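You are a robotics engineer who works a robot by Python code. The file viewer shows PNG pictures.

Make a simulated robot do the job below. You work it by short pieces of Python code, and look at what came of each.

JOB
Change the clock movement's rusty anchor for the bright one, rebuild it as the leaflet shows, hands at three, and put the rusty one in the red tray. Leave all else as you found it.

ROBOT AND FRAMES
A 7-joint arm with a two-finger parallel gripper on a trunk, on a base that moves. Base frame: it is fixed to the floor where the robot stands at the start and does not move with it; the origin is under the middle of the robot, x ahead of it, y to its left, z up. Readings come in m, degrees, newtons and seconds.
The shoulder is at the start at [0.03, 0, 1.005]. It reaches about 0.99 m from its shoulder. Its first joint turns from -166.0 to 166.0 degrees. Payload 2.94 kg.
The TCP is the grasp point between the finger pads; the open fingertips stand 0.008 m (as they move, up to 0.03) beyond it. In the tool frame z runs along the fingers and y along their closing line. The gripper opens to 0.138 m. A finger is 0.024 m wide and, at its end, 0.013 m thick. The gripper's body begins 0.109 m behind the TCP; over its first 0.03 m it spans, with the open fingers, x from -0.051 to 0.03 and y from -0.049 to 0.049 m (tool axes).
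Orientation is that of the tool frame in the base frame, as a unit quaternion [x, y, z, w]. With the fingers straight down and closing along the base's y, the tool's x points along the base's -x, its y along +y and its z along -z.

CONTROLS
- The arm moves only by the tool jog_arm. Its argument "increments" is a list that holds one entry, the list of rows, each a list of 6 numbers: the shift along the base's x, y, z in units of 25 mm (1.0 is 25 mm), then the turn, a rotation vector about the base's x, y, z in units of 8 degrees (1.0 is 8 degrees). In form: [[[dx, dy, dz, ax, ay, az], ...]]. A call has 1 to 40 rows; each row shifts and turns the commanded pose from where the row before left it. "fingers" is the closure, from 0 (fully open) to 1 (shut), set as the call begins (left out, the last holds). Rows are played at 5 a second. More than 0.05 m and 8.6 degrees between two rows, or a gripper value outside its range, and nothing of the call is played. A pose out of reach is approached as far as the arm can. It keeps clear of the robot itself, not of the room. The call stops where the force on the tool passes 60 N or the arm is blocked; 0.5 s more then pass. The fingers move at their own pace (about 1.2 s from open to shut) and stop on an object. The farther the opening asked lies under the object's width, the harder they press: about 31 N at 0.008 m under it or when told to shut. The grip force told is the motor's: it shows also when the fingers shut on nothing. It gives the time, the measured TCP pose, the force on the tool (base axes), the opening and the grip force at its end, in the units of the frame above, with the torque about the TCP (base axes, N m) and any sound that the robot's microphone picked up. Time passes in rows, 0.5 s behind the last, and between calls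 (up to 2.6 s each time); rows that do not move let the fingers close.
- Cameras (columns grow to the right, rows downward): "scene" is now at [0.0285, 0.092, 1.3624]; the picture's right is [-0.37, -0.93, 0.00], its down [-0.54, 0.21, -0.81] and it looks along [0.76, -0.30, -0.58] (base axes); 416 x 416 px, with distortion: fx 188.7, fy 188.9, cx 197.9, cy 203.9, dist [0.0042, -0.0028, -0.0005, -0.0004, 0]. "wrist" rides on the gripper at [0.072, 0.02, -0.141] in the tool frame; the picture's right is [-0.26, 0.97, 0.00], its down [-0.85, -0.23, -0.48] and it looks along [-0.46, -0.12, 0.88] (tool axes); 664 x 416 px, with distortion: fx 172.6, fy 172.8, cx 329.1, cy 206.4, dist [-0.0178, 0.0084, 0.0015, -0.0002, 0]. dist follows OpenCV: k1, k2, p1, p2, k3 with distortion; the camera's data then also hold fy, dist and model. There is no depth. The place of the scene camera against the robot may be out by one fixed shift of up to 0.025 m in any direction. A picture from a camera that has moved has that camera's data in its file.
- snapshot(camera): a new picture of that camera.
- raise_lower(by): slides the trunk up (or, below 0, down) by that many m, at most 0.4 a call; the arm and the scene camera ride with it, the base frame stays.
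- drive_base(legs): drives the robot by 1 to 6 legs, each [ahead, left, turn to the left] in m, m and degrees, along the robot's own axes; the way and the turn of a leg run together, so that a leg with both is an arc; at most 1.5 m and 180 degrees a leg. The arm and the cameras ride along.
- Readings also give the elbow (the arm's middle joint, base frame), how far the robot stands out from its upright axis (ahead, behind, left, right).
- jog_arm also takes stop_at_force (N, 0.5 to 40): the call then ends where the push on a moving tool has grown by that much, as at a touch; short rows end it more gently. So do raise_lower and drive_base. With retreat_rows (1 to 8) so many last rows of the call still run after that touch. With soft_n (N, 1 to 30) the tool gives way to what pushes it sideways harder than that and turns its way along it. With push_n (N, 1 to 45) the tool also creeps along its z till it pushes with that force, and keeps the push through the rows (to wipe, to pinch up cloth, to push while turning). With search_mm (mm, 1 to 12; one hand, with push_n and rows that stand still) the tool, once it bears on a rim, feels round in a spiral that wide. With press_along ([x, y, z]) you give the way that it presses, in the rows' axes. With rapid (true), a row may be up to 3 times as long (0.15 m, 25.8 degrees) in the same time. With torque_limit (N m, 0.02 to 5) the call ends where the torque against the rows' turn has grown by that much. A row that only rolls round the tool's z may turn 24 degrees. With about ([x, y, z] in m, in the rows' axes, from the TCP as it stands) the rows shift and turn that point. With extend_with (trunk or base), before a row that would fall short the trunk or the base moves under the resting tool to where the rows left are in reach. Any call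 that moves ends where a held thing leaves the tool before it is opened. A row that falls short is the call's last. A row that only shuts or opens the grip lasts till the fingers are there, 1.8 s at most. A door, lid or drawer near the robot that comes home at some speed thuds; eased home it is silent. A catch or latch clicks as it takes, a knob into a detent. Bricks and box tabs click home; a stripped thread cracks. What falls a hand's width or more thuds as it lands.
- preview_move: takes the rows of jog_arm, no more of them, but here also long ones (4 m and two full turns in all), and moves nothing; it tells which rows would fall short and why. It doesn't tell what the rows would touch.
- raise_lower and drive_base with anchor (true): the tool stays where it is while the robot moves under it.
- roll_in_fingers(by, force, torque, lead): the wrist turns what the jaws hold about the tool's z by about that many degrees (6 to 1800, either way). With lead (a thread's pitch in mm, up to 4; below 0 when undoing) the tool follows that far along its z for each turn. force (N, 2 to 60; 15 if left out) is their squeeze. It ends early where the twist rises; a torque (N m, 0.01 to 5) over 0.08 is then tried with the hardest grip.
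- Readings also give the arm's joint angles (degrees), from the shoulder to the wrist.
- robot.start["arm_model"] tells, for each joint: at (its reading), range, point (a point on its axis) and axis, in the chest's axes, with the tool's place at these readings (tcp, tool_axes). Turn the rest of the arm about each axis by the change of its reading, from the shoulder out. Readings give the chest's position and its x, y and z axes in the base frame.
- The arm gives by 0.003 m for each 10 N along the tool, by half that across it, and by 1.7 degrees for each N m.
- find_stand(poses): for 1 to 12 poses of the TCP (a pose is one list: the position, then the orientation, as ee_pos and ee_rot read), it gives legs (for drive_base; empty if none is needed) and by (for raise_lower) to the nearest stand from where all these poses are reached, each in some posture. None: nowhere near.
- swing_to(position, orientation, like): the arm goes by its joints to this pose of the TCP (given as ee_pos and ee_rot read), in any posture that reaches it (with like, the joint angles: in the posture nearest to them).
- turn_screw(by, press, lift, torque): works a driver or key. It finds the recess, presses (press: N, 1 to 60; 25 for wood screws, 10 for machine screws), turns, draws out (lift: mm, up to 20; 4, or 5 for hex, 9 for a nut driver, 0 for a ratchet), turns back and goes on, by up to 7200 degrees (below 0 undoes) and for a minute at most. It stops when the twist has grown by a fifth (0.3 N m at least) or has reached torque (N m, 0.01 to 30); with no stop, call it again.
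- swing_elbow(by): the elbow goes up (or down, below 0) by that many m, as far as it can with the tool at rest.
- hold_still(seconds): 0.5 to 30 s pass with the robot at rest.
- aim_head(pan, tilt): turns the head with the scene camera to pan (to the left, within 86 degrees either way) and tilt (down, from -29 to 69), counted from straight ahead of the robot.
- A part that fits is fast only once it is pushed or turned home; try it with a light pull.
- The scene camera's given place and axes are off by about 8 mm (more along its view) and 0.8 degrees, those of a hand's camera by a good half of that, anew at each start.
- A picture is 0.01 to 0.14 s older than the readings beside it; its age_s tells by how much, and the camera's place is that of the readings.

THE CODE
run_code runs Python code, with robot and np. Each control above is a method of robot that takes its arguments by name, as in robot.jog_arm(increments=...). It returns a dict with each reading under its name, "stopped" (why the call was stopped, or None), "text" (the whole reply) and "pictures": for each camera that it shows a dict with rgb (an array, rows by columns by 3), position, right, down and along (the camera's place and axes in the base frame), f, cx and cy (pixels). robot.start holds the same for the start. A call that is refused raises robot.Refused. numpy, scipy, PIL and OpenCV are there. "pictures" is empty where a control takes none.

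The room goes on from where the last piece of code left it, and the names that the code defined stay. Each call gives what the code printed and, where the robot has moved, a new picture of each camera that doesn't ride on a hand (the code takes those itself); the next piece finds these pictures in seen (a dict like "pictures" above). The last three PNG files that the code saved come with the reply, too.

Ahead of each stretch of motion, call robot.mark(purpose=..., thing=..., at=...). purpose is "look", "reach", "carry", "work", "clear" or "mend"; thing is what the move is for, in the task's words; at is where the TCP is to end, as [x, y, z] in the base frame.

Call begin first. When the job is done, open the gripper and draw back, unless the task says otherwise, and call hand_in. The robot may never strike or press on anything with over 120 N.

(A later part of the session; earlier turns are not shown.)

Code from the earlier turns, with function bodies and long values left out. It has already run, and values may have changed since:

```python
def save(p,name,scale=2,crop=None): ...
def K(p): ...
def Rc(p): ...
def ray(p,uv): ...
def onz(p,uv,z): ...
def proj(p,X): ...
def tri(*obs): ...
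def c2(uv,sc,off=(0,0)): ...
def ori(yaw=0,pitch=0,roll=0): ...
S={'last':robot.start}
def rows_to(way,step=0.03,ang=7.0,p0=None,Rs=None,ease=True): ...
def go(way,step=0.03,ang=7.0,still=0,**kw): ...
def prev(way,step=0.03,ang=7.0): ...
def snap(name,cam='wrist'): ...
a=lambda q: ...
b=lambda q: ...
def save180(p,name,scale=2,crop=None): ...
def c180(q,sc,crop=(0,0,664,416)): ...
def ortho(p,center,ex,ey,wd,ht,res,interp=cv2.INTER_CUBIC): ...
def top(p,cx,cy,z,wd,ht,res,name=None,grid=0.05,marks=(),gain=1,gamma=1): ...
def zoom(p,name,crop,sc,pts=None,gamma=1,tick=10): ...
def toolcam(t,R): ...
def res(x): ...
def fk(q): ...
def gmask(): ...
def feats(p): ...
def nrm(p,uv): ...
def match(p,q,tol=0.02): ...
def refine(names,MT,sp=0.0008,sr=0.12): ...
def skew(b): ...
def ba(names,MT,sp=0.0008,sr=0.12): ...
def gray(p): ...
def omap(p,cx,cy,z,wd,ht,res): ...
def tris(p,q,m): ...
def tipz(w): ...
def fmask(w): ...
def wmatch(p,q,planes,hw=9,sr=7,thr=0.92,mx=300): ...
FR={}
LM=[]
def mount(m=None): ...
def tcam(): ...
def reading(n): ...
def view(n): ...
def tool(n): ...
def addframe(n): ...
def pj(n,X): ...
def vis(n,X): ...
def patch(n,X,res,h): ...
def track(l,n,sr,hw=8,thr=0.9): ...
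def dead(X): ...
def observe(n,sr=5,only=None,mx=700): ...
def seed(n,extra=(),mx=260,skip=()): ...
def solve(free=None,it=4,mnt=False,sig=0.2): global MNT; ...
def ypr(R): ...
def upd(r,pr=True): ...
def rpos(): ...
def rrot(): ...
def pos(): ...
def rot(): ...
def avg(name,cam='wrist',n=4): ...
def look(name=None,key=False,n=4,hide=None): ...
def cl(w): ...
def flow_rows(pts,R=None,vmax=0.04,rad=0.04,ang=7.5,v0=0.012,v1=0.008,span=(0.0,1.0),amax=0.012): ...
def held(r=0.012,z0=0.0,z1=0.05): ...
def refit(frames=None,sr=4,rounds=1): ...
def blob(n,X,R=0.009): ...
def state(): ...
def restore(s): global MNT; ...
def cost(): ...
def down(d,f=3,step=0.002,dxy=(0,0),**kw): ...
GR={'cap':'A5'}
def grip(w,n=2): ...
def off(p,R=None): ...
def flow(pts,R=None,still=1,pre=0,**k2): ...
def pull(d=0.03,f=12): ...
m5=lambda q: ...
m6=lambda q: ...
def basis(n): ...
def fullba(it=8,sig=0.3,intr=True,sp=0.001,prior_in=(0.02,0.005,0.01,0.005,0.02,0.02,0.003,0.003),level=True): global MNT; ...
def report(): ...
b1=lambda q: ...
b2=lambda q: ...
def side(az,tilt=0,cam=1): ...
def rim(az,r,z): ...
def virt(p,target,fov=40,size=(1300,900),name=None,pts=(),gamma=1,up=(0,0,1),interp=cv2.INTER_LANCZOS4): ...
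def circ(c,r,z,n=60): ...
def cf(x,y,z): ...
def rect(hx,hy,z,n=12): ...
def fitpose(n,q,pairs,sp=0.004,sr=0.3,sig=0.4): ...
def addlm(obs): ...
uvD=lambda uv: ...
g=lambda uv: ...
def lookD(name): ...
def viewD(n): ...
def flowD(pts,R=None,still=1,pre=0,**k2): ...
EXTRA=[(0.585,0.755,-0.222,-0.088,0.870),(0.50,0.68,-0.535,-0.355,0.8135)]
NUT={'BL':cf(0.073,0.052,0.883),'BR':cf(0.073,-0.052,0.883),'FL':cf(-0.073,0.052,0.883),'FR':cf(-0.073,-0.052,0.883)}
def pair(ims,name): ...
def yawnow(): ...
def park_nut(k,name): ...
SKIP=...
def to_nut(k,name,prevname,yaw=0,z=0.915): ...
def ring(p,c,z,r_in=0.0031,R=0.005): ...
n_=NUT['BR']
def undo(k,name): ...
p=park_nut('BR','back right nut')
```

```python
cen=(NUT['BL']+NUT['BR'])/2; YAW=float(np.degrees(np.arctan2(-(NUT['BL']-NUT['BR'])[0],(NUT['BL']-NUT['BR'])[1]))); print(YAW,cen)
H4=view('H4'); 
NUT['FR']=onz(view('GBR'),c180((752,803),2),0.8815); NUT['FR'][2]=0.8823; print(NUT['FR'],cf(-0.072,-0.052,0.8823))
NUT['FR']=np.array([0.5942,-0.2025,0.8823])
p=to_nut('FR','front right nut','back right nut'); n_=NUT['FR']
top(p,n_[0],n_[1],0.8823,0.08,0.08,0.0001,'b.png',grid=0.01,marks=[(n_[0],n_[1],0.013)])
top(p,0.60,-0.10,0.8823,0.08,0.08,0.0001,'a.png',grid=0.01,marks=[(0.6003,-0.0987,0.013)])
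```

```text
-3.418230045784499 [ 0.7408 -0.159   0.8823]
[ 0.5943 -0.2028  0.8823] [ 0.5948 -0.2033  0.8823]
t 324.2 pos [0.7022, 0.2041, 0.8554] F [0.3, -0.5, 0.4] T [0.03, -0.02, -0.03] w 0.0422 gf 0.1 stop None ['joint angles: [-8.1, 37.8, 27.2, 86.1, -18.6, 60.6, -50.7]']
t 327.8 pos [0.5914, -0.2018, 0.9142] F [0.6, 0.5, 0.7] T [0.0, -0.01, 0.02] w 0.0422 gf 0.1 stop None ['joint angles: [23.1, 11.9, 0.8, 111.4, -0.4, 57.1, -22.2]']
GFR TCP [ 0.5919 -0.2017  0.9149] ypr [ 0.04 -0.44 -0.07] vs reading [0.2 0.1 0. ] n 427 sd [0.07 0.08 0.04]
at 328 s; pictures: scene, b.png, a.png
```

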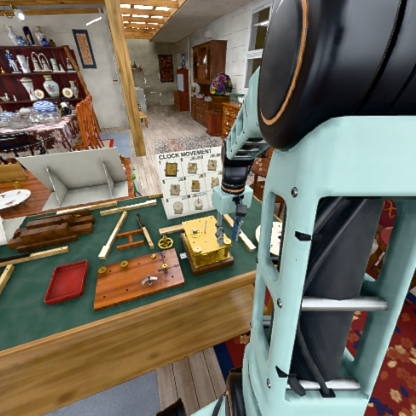

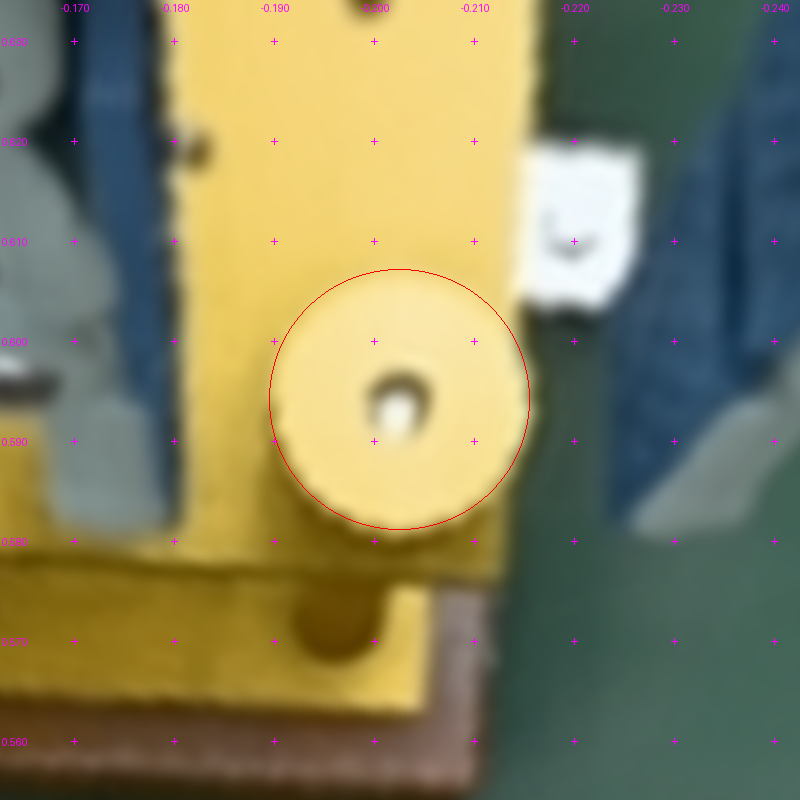

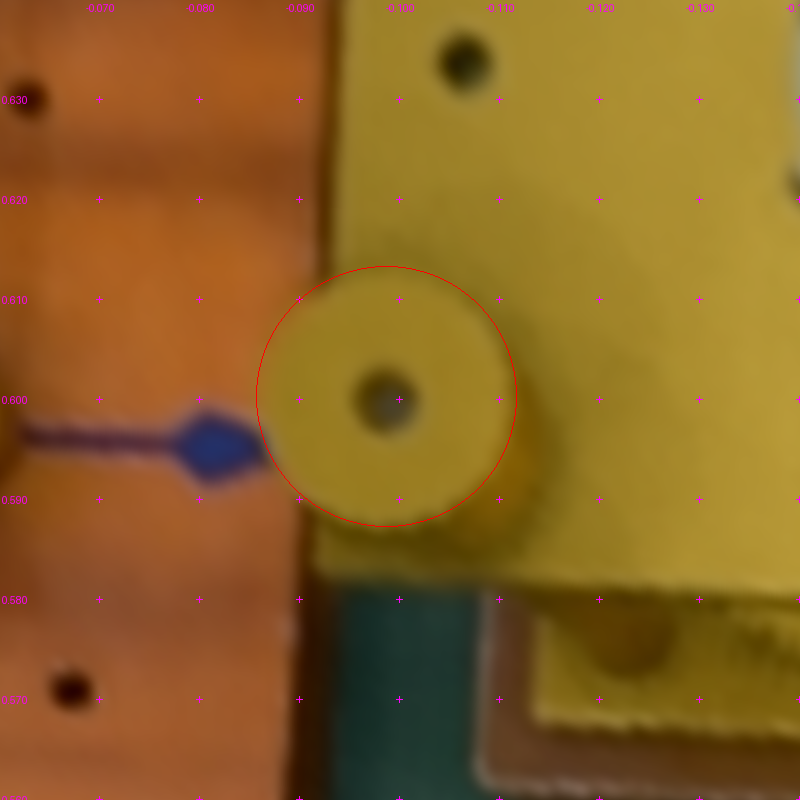

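```python
NUT['FR']=np.array([0.5939,-0.2025,0.8823]); NUT['FL']=np.array([0.5999,-0.0986,0.8823])
r=undo('FR','front right nut')
```

```text
t 328.5 pos [0.5958, -0.2018, 0.9071] F [0.6, -0.1, 0.0] T [-0.02, -0.01, 0.0] w 0.0422 gf 0.1 stop None ['joint angles: [22.9, 12.5, 0.8, 112.0, -0.5, 55.4, -22.0]']
t 396.9 pos [0.593, -0.2013, 0.9102] F [0.3, 0.7, 0.2] T [-0.01, -0.02, 0.0] w 0.0388 gf 0.0 stop None ['mean force: [0.07, -0.25, -0.03]', 'joint angles: [32.8, 12.5, 11.3, 111.7, -2.6, 56.5, -160.5]', 'fingers rolled: -1040.0', 'strokes: 7']
t 436.1 pos [0.5922, -0.202, 0.9155] F [0.7, 0.2, -0.6] T [0.03, 0.0, 0.0] w 0.0259 gf 30.5 stop it has come off its thread and is still held ['joint angles: [30.8, 12.2, 9.3, 110.9, -2.4, 57.7, -150.8]', 'fingers rolled: -530.0', 'strokes: 4', 'stopped: it has come off its thread and is still held']
UFR TCP [ 0.5947 -0.2038  0.9159] ypr [130.39  -0.72   0.15] vs reading [ 1.9 -1.9 -0. ] n 321 sd [0.11 0.12 0.09]
at 436 s; pictures: scene, b.png
```

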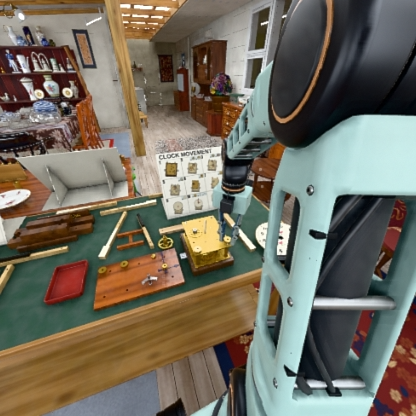

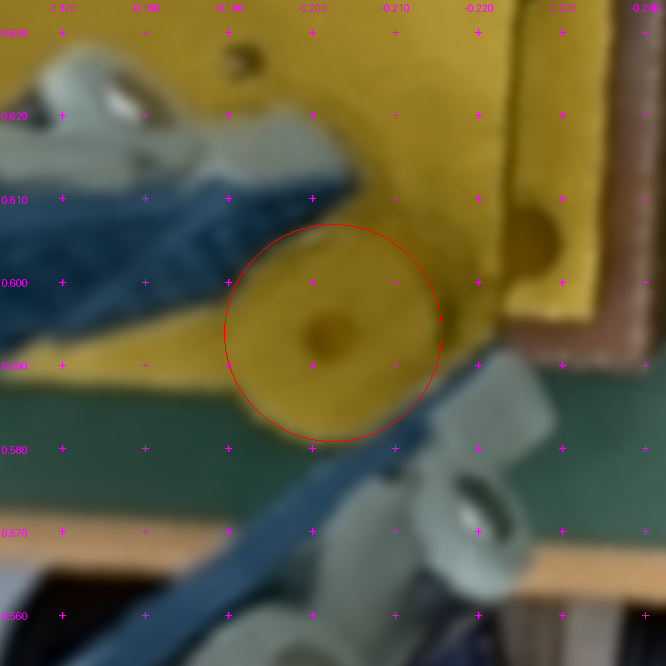

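```python
p=park_nut('FR','front right nut')
top(p,0.66,0.17,0.8015,0.16,0.14,0.0002,'a.png',grid=0.01,marks=[(pos()[0],pos()[1],0.013)])
if abs(pos()[2]-0.8265)<0.003:
    p=to_nut('FL','front left nut','front right nut'); n_=NUT['FL']
    top(p,n_[0],n_[1],0.8823,0.08,0.08,0.00012,'b.png',grid=0.01,marks=[(n_[0],n_[1],0.013)])
```

```text
t 440.2 pos [0.623, 0.2064, 0.8336] F [0.1, 0.1, -0.4] T [0.01, -0.02, -0.02] w 0.0259 gf 30.7 stop None ['joint angles: [-13.7, 29.2, 21.8, 103.0, -13.6, 50.6, -48.7]']
t 441.9 pos [0.6236, 0.2061, 0.8271] F [0.0, -0.8, 1.3] T [0.03, -0.02, 0.04] w 0.0259 gf 30.4 stop stopped in row 6: the force on the tool changed by as much as was asked; the commanded pose now lies on the row's line, as far along as the tool got ['joint angles: [-13.8, 29.8, 21.6, 103.3, -14.0, 49.6, -48.5]', "stopped in row 6: the force on the tool changed by as much as was asked; the commanded pose now lies on the row's line, as far along as the tool got"]
PFR TCP [0.6246 0.204  0.8263] ypr [90.38 -0.13 -0.1 ] vs reading [ 0.6 -1.2 -0.5] n 239 sd [0.08 0.12 0.11]
t 443.5 pos [0.6235, 0.2054, 0.8554] F [0.2, -0.1, 0.8] T [0.0, 0.0, -0.02] w 0.0419 gf 0.2 stop None ['joint angles: [-13.1, 27.2, 22.5, 102.0, -12.6, 53.4, -49.6]']
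t 446.8 pos [0.6, -0.0988, 0.9144] F [0.5, 0.1, 0.0] T [0.0, -0.02, -0.03] w 0.0419 gf 0.0 stop None ['joint angles: [7.4, 8.9, -0.6, 115.1, -0.5, 56.2, -7.7]']
GFL TCP [ 0.6001 -0.0989  0.9158] ypr [-0.09 -0.32 -0.48] vs reading [ 0.3  0.2 -0. ] n 520 sd [0.06 0.1  0.05]
at 447 s; pictures: scene, a.png, b.png
```

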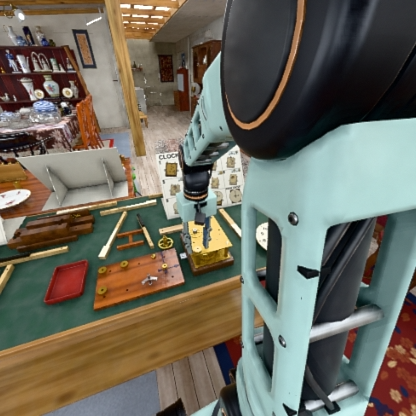

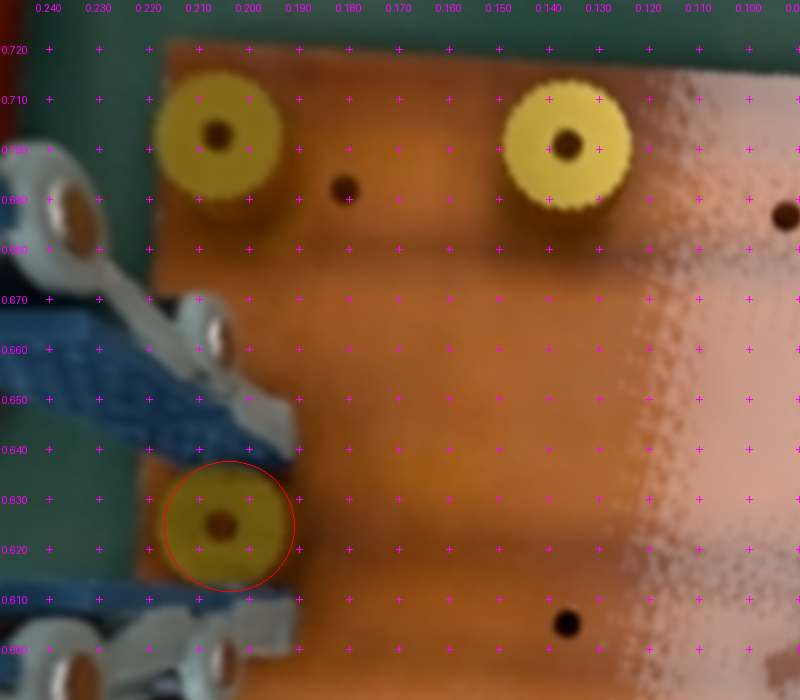

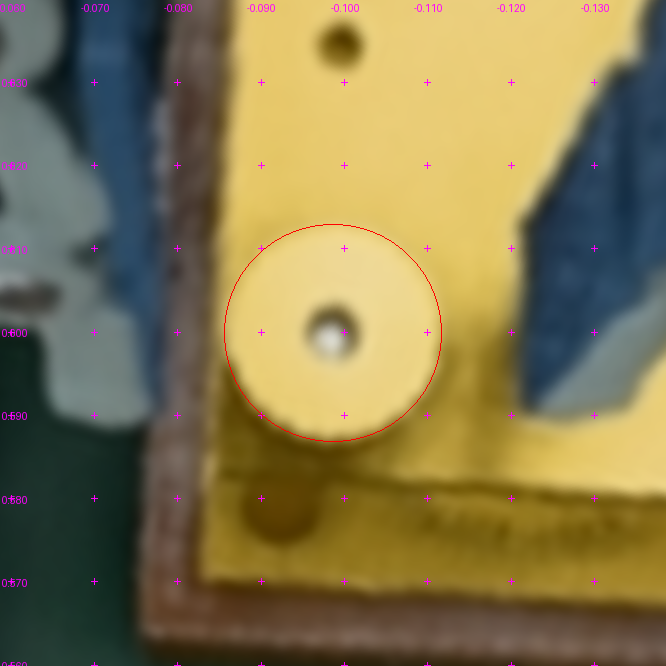

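```python
r=undo('FL','front left nut')
```

```text
t 447.8 pos [0.6008, -0.0972, 0.9063] F [-0.4, -0.5, 0.7] T [0.01, -0.03, -0.02] w 0.0419 gf 0.0 stop None ['joint angles: [7.8, 9.1, -0.6, 116.5, 0.6, 53.9, -8.8]']
t 518.1 pos [0.5993, -0.097, 0.9099] F [-0.2, -0.4, 0.2] T [-0.02, -0.04, -0.04] w 0.0388 gf 0.1 stop None ['mean force: [-0.1, 0.13, 0.0]', 'joint angles: [19.0, 9.3, 12.0, 116.0, -2.8, 55.1, -155.7]', 'fingers rolled: -1050.0', 'strokes: 7']
t 557.2 pos [0.5992, -0.0986, 0.9176] F [-0.5, 0.4, 0.3] T [0.03, 0.0, 0.0] w 0.0261 gf 30.4 stop it has come off its thread and is still held ['joint angles: [18.5, 8.3, 11.1, 116.0, -2.1, 55.3, -156.7]', 'fingers rolled: -540.0', 'strokes: 4', 'stopped: it has come off its thread and is still held']
UFL TCP [ 0.6016 -0.1004  0.9165] ypr [150.25   0.45  -0.18] vs reading [ 1.9 -0.6 -0.7] n 371 sd [0.1  0.09 0.05]
at 557 s; pictures: scene, b.png
```

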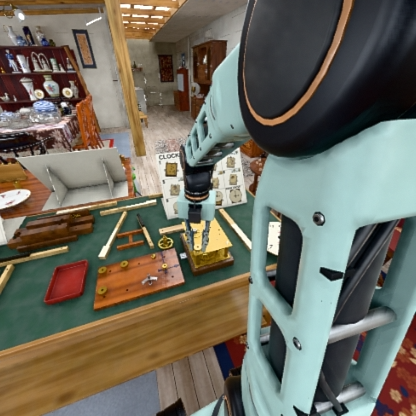

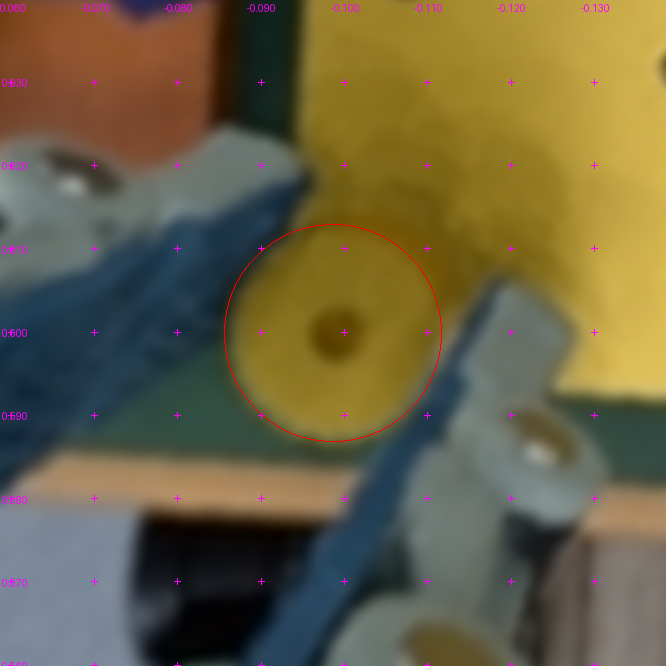

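```python
p=park_nut('FL','front left nut')
top(p,0.66,0.15,0.8015,0.2,0.14,0.0002,'a.png',grid=0.01,marks=[(pos()[0],pos()[1],0.013)])
virt(p,[0.603,0.063,0.82],45,(1000,1000),'b.png',up=(1,0,0))
refit(['PBL','PBR','PFR','PFL','GBR','GFR','GFL','UBR','UFR','UFL','N5','N6'],rounds=1); report()
```

```text
t 560.4 pos [0.6206, 0.1421, 0.8346] F [-0.2, 0.2, -1.3] T [-0.03, 0.0, 0.02] w 0.0261 gf 30.8 stop None ['joint angles: [-10.5, 24.3, 16.2, 109.9, -9.0, 47.1, -58.8]']
t 562.0 pos [0.6207, 0.1429, 0.8272] F [-0.1, -0.3, 0.6] T [0.01, -0.01, 0.01] w 0.0261 gf 30.8 stop stopped in row 5: the force on the tool changed by as much as was asked; the commanded pose now lies on the row's line, as far along as the tool got ['joint angles: [-10.6, 25.0, 16.1, 110.1, -9.3, 46.2, -58.6]', "stopped in row 5: the force on the tool changed by as much as was asked; the commanded pose now lies on the row's line, as far along as the tool got"]
PFL TCP [0.6219 0.1401 0.8268] ypr [90.3  -0.09  0.02] vs reading [ 1.1 -1.7 -0.7] n 164 sd [0.08 0.13 0.13]
refit (0.07108265017812417, 18035) mount [ 0.2   1.52 -2.58] [-0.01 -0.07  0.39] sd [0.19 0.18 0.47]
holes [0.7902 0.7901 0.7902 0.7901 0.7903 0.7901]
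dial 0.9008307695236477 [ 0.5149 -0.8085]
{'w0': (0.1, 0.4, 0.0), 'w1': (0.1, 0.7, 1.0), 'A1': (-0.6, 1.0, -0.4), 'A2': (0.2, 0.7, 1.0), 'A5': (-0.3, -0.0, -0.5), 'B1': (-0.0, 0.2, -0.1), 'B2': (-0.6, 0.5, -0.2), 'M2': (-0.1, -0.7, -0.8), 'M4': (-1.0, -0.0, 0.6), 'M5': (-0.3, 0.1, -0.4), 'M6': (0.3, 0.1, -1.7)}
at 562 s; pictures: scene, a.png, b.png
```

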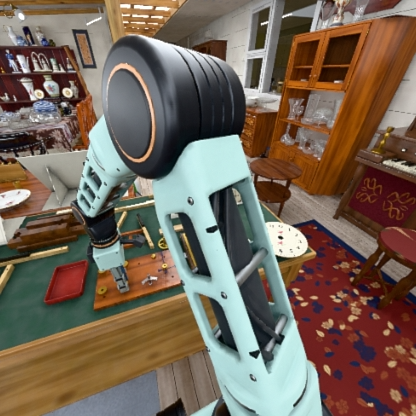

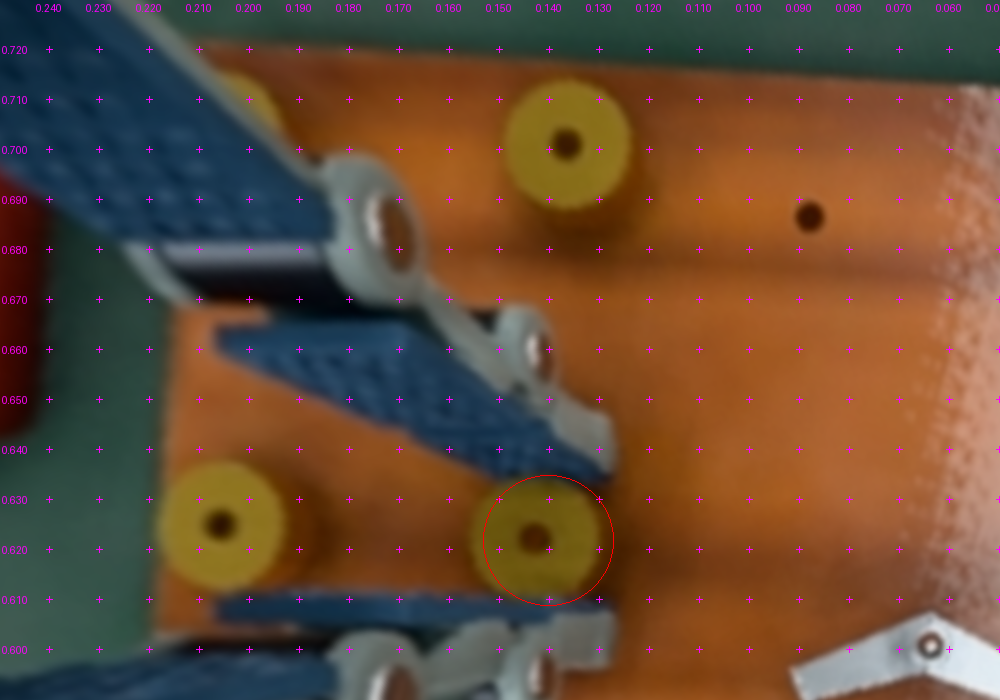

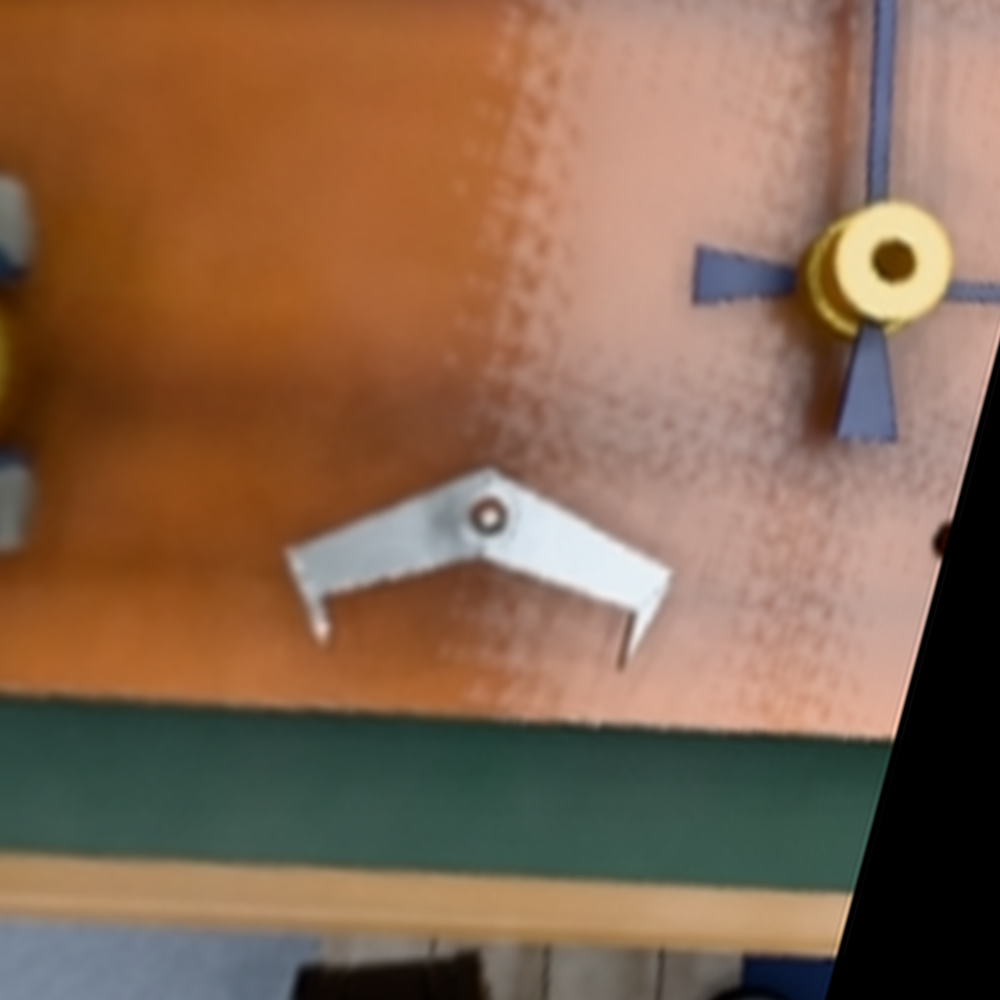

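```python
refit(); refit(); report()
def bore(n,c,z):
    return blob(n,[c[0],c[1],z])[:2]
ZT=0.8833
for k,n in [('BL','N2'),('BR','GBR'),('FR','GFR'),('FL','GFL')]:
    pass
print('arbor',tri((view('M5'),c180((1125,22),5,(0,130,300,400))),(view('M6'),c180((790,301),5,(0,110,300,380)))))
print('H3',tool('H3')[0],'N2',tool('N2')[0])
p0=pos(); PC=np.array([0.6682,-0.1548])
robot.mark(purpose='clear',thing='front left nut',at=[p0[0],p0[1],0.86])
flow([[p0[0],p0[1],0.86]],None,pre=2,still=0,v0=0.008,v1=0.02,fingers=cl(0.042))
robot.mark(purpose='reach',thing='front plate',at=[PC[0],PC[1],0.876])
S['est']=(rpos()+off(rpos()),rrot())
flow([[p0[0],p0[1]-0.01,0.96],[PC[0],PC[1],0.99],[PC[0],PC[1],0.905]],ori(-3.4),rad=0.06,span=(0.05,0.8),ang=8.3,v0=0.02,v1=0.006,still=1,fingers=0.0)
p=look('F1',key=True)
save180(p,'a.png',2); top(p,PC[0],PC[1],0.871,0.2,0.2,0.00018,'b.png',grid=0.02)
```

```text
refit (0.06862607916462768, 17542) mount [ 0.2   1.51 -2.6 ] [-0.01 -0.07  0.39] sd [0.19 0.18 0.47]
refit (0.06830294494065794, 17522) mount [ 0.2   1.51 -2.6 ] [-0.01 -0.07  0.39] sd [0.19 0.18 0.47]
holes [0.7902 0.7901 0.7903 0.7901 0.7904 0.7902]
dial 0.90092262197312 [ 0.5706 -0.8349]
{'w0': (0.1, 0.4, 0.0), 'w1': (0.1, 0.7, 1.0), 'A1': (-0.6, 1.0, -0.4), 'A2': (0.2, 0.7, 0.9), 'A5': (-0.3, -0.0, -0.5), 'B1': (0.0, 0.2, -0.0), 'B2': (-0.6, 0.5, -0.1), 'M2': (-0.1, -0.7, -0.8), 'M4': (-1.0, -0.0, 0.6), 'M5': (-0.3, 0.1, -0.4), 'M6': (0.3, 0.1, -1.7)}
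arbor (array([ 0.6678, -0.1549,  0.9323]), [0.0, 0.0])
H3 [ 0.6698 -0.1555  0.9405] N2 [ 0.7438 -0.1068  0.9068]
t 563.5 pos [0.6212, 0.1415, 0.8591] F [-0.4, -0.3, 0.5] T [0.03, 0.02, -0.02] w 0.0418 gf 0.2 stop None ['joint angles: [-9.9, 21.8, 16.9, 108.7, -8.0, 50.7, -59.7]']
t 567.1 pos [0.6668, -0.1531, 0.9068] F [0.4, -0.4, -0.4] T [0.0, 0.02, 0.01] w 0.1375 gf 0.0 stop None ['joint angles: [8.4, 20.2, -6.4, 101.2, 2.5, 58.5, -12.3]']
F1 TCP [ 0.667  -0.1533  0.907 ] ypr [-3.58  0.21 -0.13] vs reading [-0.1 -0.4  0.1] n 498 sd [0.04 0.07 0.03]
at 567 s; pictures: scene, a.png, b.png
```

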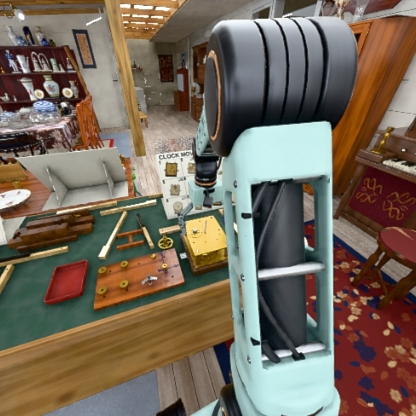

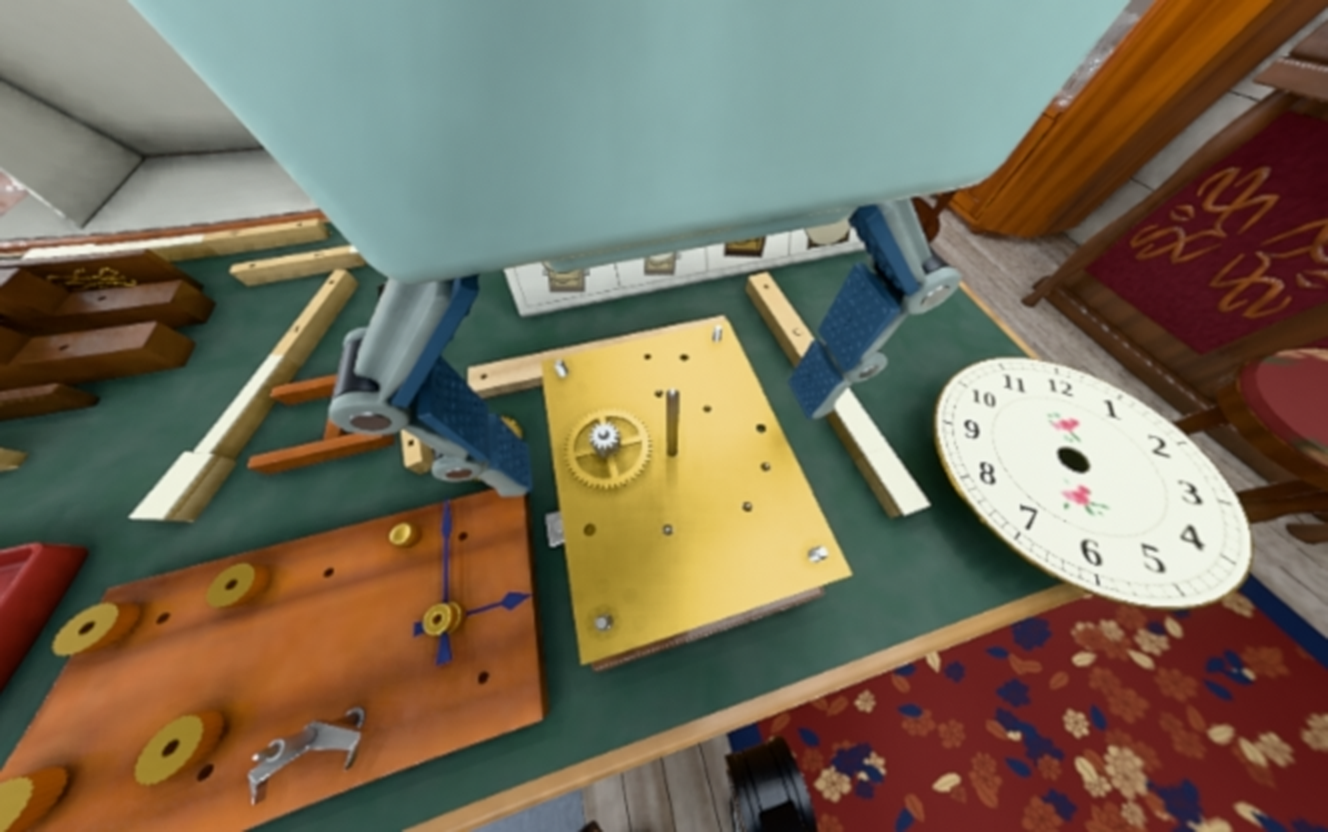

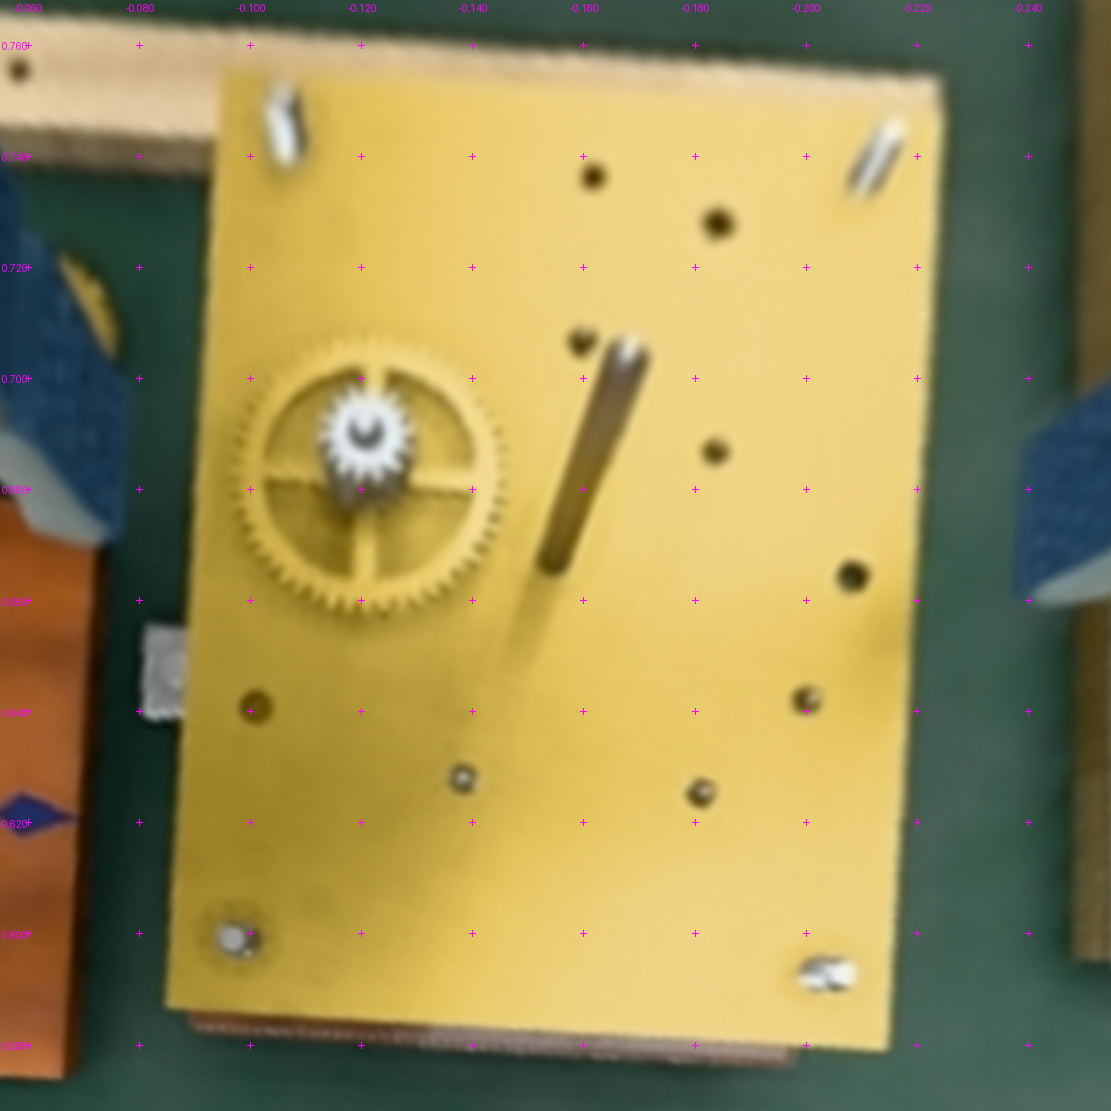

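```python
PC=np.array([0.6678,-0.1549]); YAW=-3.45; AX=PC.copy()
r=go([([PC[0],PC[1],0.895],ori(YAW)),([PC[0],PC[1],0.8755],ori(YAW))],step=0.005,still=1,stop_at_force=3)
p=look('F2')
top(p,PC[0],PC[1],0.871,0.2,0.2,0.00018,'b.png',grid=0.02)
```

```text
t 568.9 pos [0.6681, -0.1565, 0.8738] F [-0.1, -0.5, -1.1] T [0.01, -0.01, 0.0] w 0.1375 gf 0.2 stop None ['joint angles: [8.9, 23.2, -6.3, 102.6, 3.0, 54.7, -13.0]']
F2 TCP [ 0.6677 -0.1563  0.8749] ypr [-3.53 -0.31  0.05] vs reading [-0.7  0.2  0.6] n 539 sd [0.03 0.07 0.03]
at 569 s; pictures: scene, b.png
```

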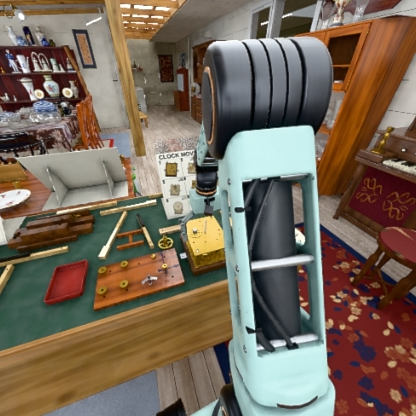

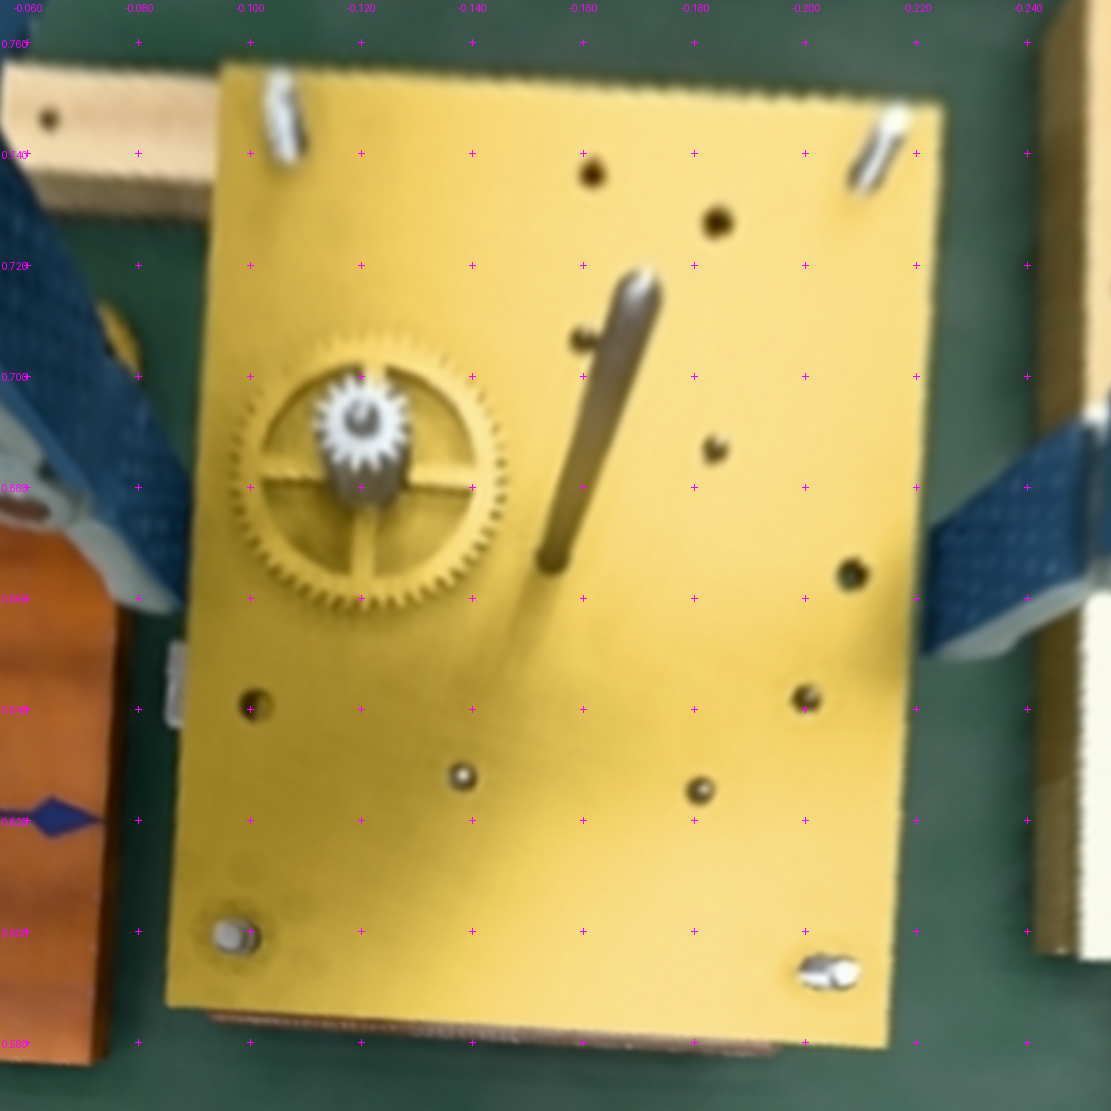

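```python
def nudge(d,rv=(0,0,0),still=1,**kw):
    return upd(robot.jog_arm(increments=[[[float(x) for x in np.r_[np.array(d)/0.025,np.array(rv)/8]]]+[[0.]*6]*still],**kw))
r=nudge([0,0.0011,0.0003],[0,-0.15,0.05],still=0)
p=look('F3')
r=upd(robot.jog_arm(increments=[[[0.]*6]*4],fingers=cl(0.116)))
p=look('F4')
top(p,PC[0],PC[1],0.871,0.2,0.2,0.00018,'b.png',grid=0.02)
```

```text
t 569.4 pos [0.6683, -0.1538, 0.8734] F [-0.5, 0.0, -0.2] T [-0.01, -0.01, -0.05] w 0.1375 gf 0.0 stop None ['joint angles: [8.8, 23.1, -6.3, 102.6, 3.0, 54.7, -12.8]']
F3 TCP [ 0.668  -0.1555  0.8744] ypr [-3.55 -0.27  0.05] vs reading [-0.6 -1.3 -0.1] n 536 sd [0.03 0.06 0.03]
t 570.8 pos [0.6683, -0.1536, 0.8736] F [0.0, -0.6, 0.5] T [0.31, -0.02, -0.05] w 0.1298 gf 30.2 stop None ['mean force: [-0.01, 0.25, 0.71]', 'joint angles: [8.8, 23.1, -6.2, 102.6, 3.0, 54.7, -12.9]']
F4 TCP [ 0.6682 -0.1547  0.8747] ypr [-3.51 -0.26  0.08] vs reading [-0.4 -0.6 -0. ] n 548 sd [0.03 0.05 0.03]
at 571 s; pictures: scene, b.png
```

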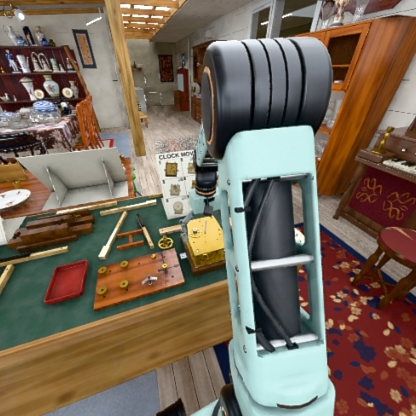

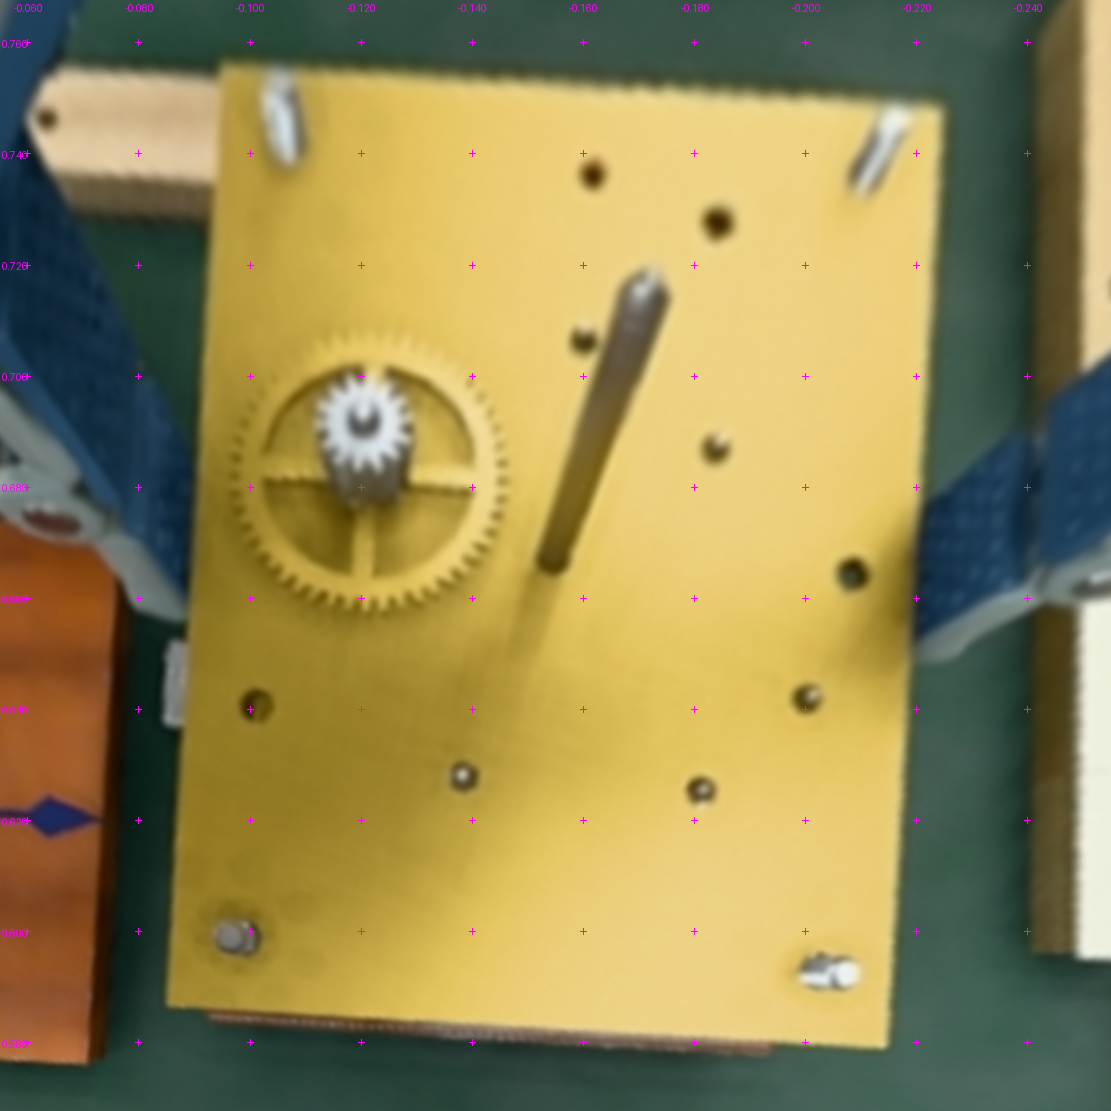

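```python
seed('F4',extra=EXTRA,skip=SKIP)
PLM=[]
for l in LM:
    X=l['X']
    if 0.57<X[0]<0.765 and -0.235<X[1]<-0.075 and X[2]>0.85 and not l.get('off'): l['off']=True; PLM.append(l)
GR['plate']='F4'
def platehide(name=None):
    t,R=(rpos(),rrot()); t0,R0_=tool('F4'); M=R@R0_.T
    return [[t+M@(cf(a*0.088,b*0.068,0.871)-t0) for a in(-1,1) for b in(-1,1)]]
robot.mark(purpose='work',thing='front plate',at=[PC[0],PC[1],0.95])
r=upd(robot.jog_arm(increments=[[[0,0,0.06,0,0,0]]*4+[[0,0,0.12,0,0,0]]*4+[[0.]*6]*2],stop_at_force=14))
p=look('F5',hide=platehide())
top(p,PC[0],PC[1],0.871+pos()[2]-0.8747,0.2,0.2,0.00018,'b.png',grid=0.02)
```

```text
t 573.0 pos [0.6701, -0.1553, 0.8927] F [0.4, -0.7, -7.8] T [-0.04, 0.0, 0.01] w 0.1298 gf 31.0 stop None ['mean force: [-0.12, -0.11, -7.36]', 'joint angles: [8.6, 21.8, -6.3, 101.3, 2.8, 57.3, -12.5]']
F5 TCP [ 0.6693 -0.1547  0.8926] ypr [-3.54 -0.29  0.  ] vs reading [ 0.1 -0.2 -0.5] n 590 sd [0.03 0.06 0.03]
at 573 s; pictures: scene, b.png
```

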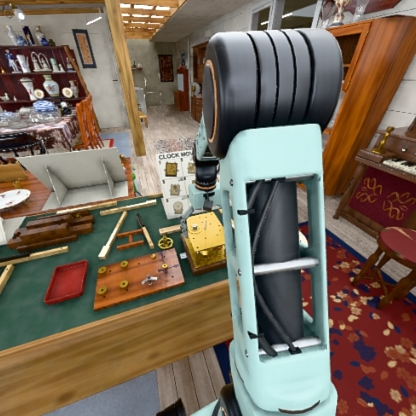

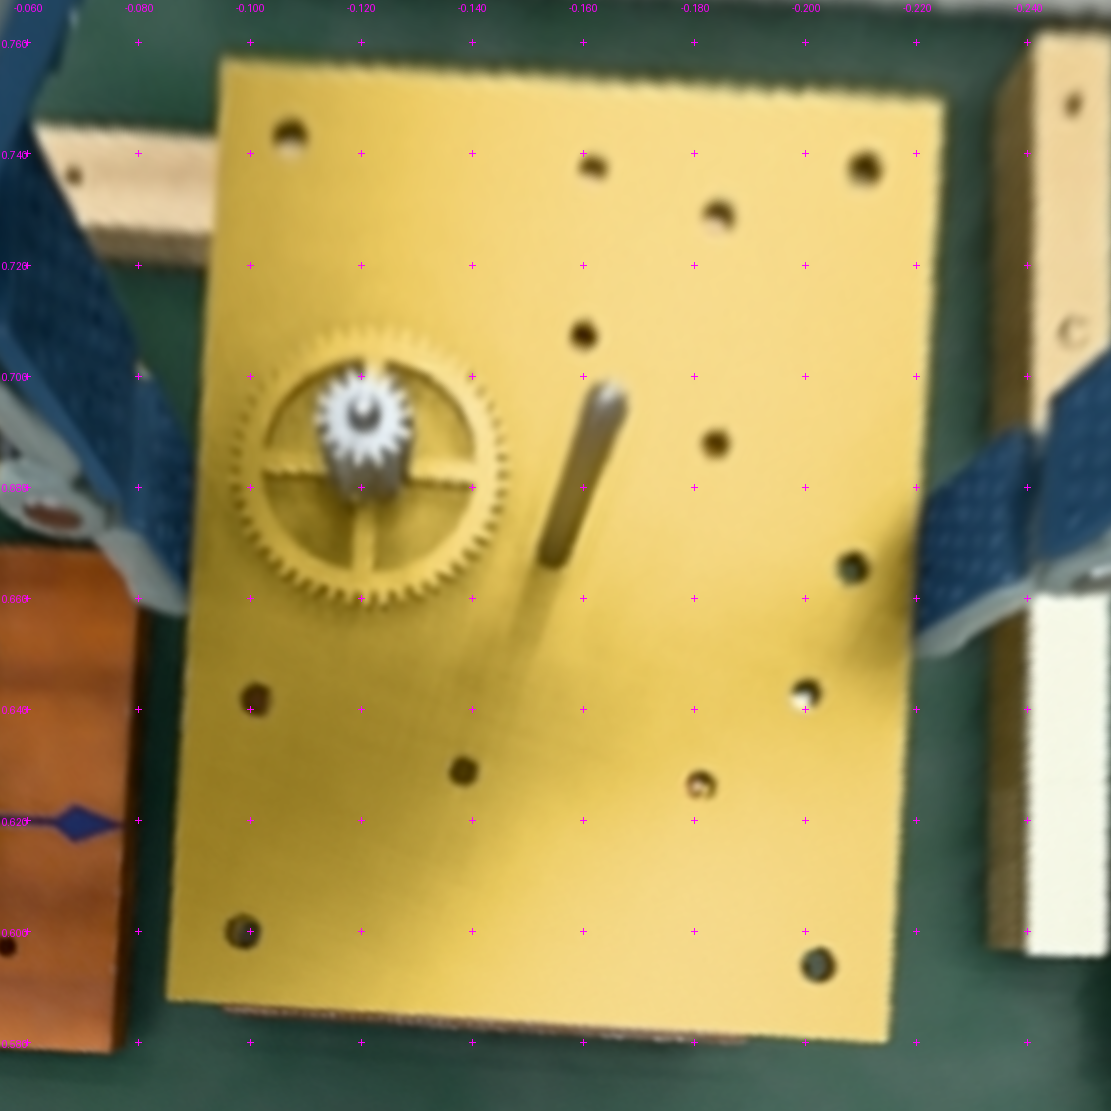

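```python
rows=[[-0.02,0,0.2,0,0,0]]*2+[[0,0,0.2,0,0,0]]*10
r=upd(robot.jog_arm(increments=[rows],stop_at_force=5))
p=look('F6',hide=platehide())
save180(p,'a.png',2)
s_=avg('s5','scene'); save(s_,'b.png',12,(165,195,250,280))
```

```text
t 575.8 pos [0.6685, -0.1544, 0.9528] F [-0.2, 0.0, -6.5] T [0.0, -0.01, 0.0] w 0.1298 gf 30.9 stop None ['joint angles: [8.5, 17.9, -6.5, 96.5, 2.1, 66.1, -12.1]']
F6 TCP [ 0.6678 -0.1546  0.9522] ypr [-3.52 -0.32  0.01] vs reading [-0.5  0.9 -0.7] n 498 sd [0.05 0.08 0.04]
at 576 s; pictures: scene, a.png, b.png
```

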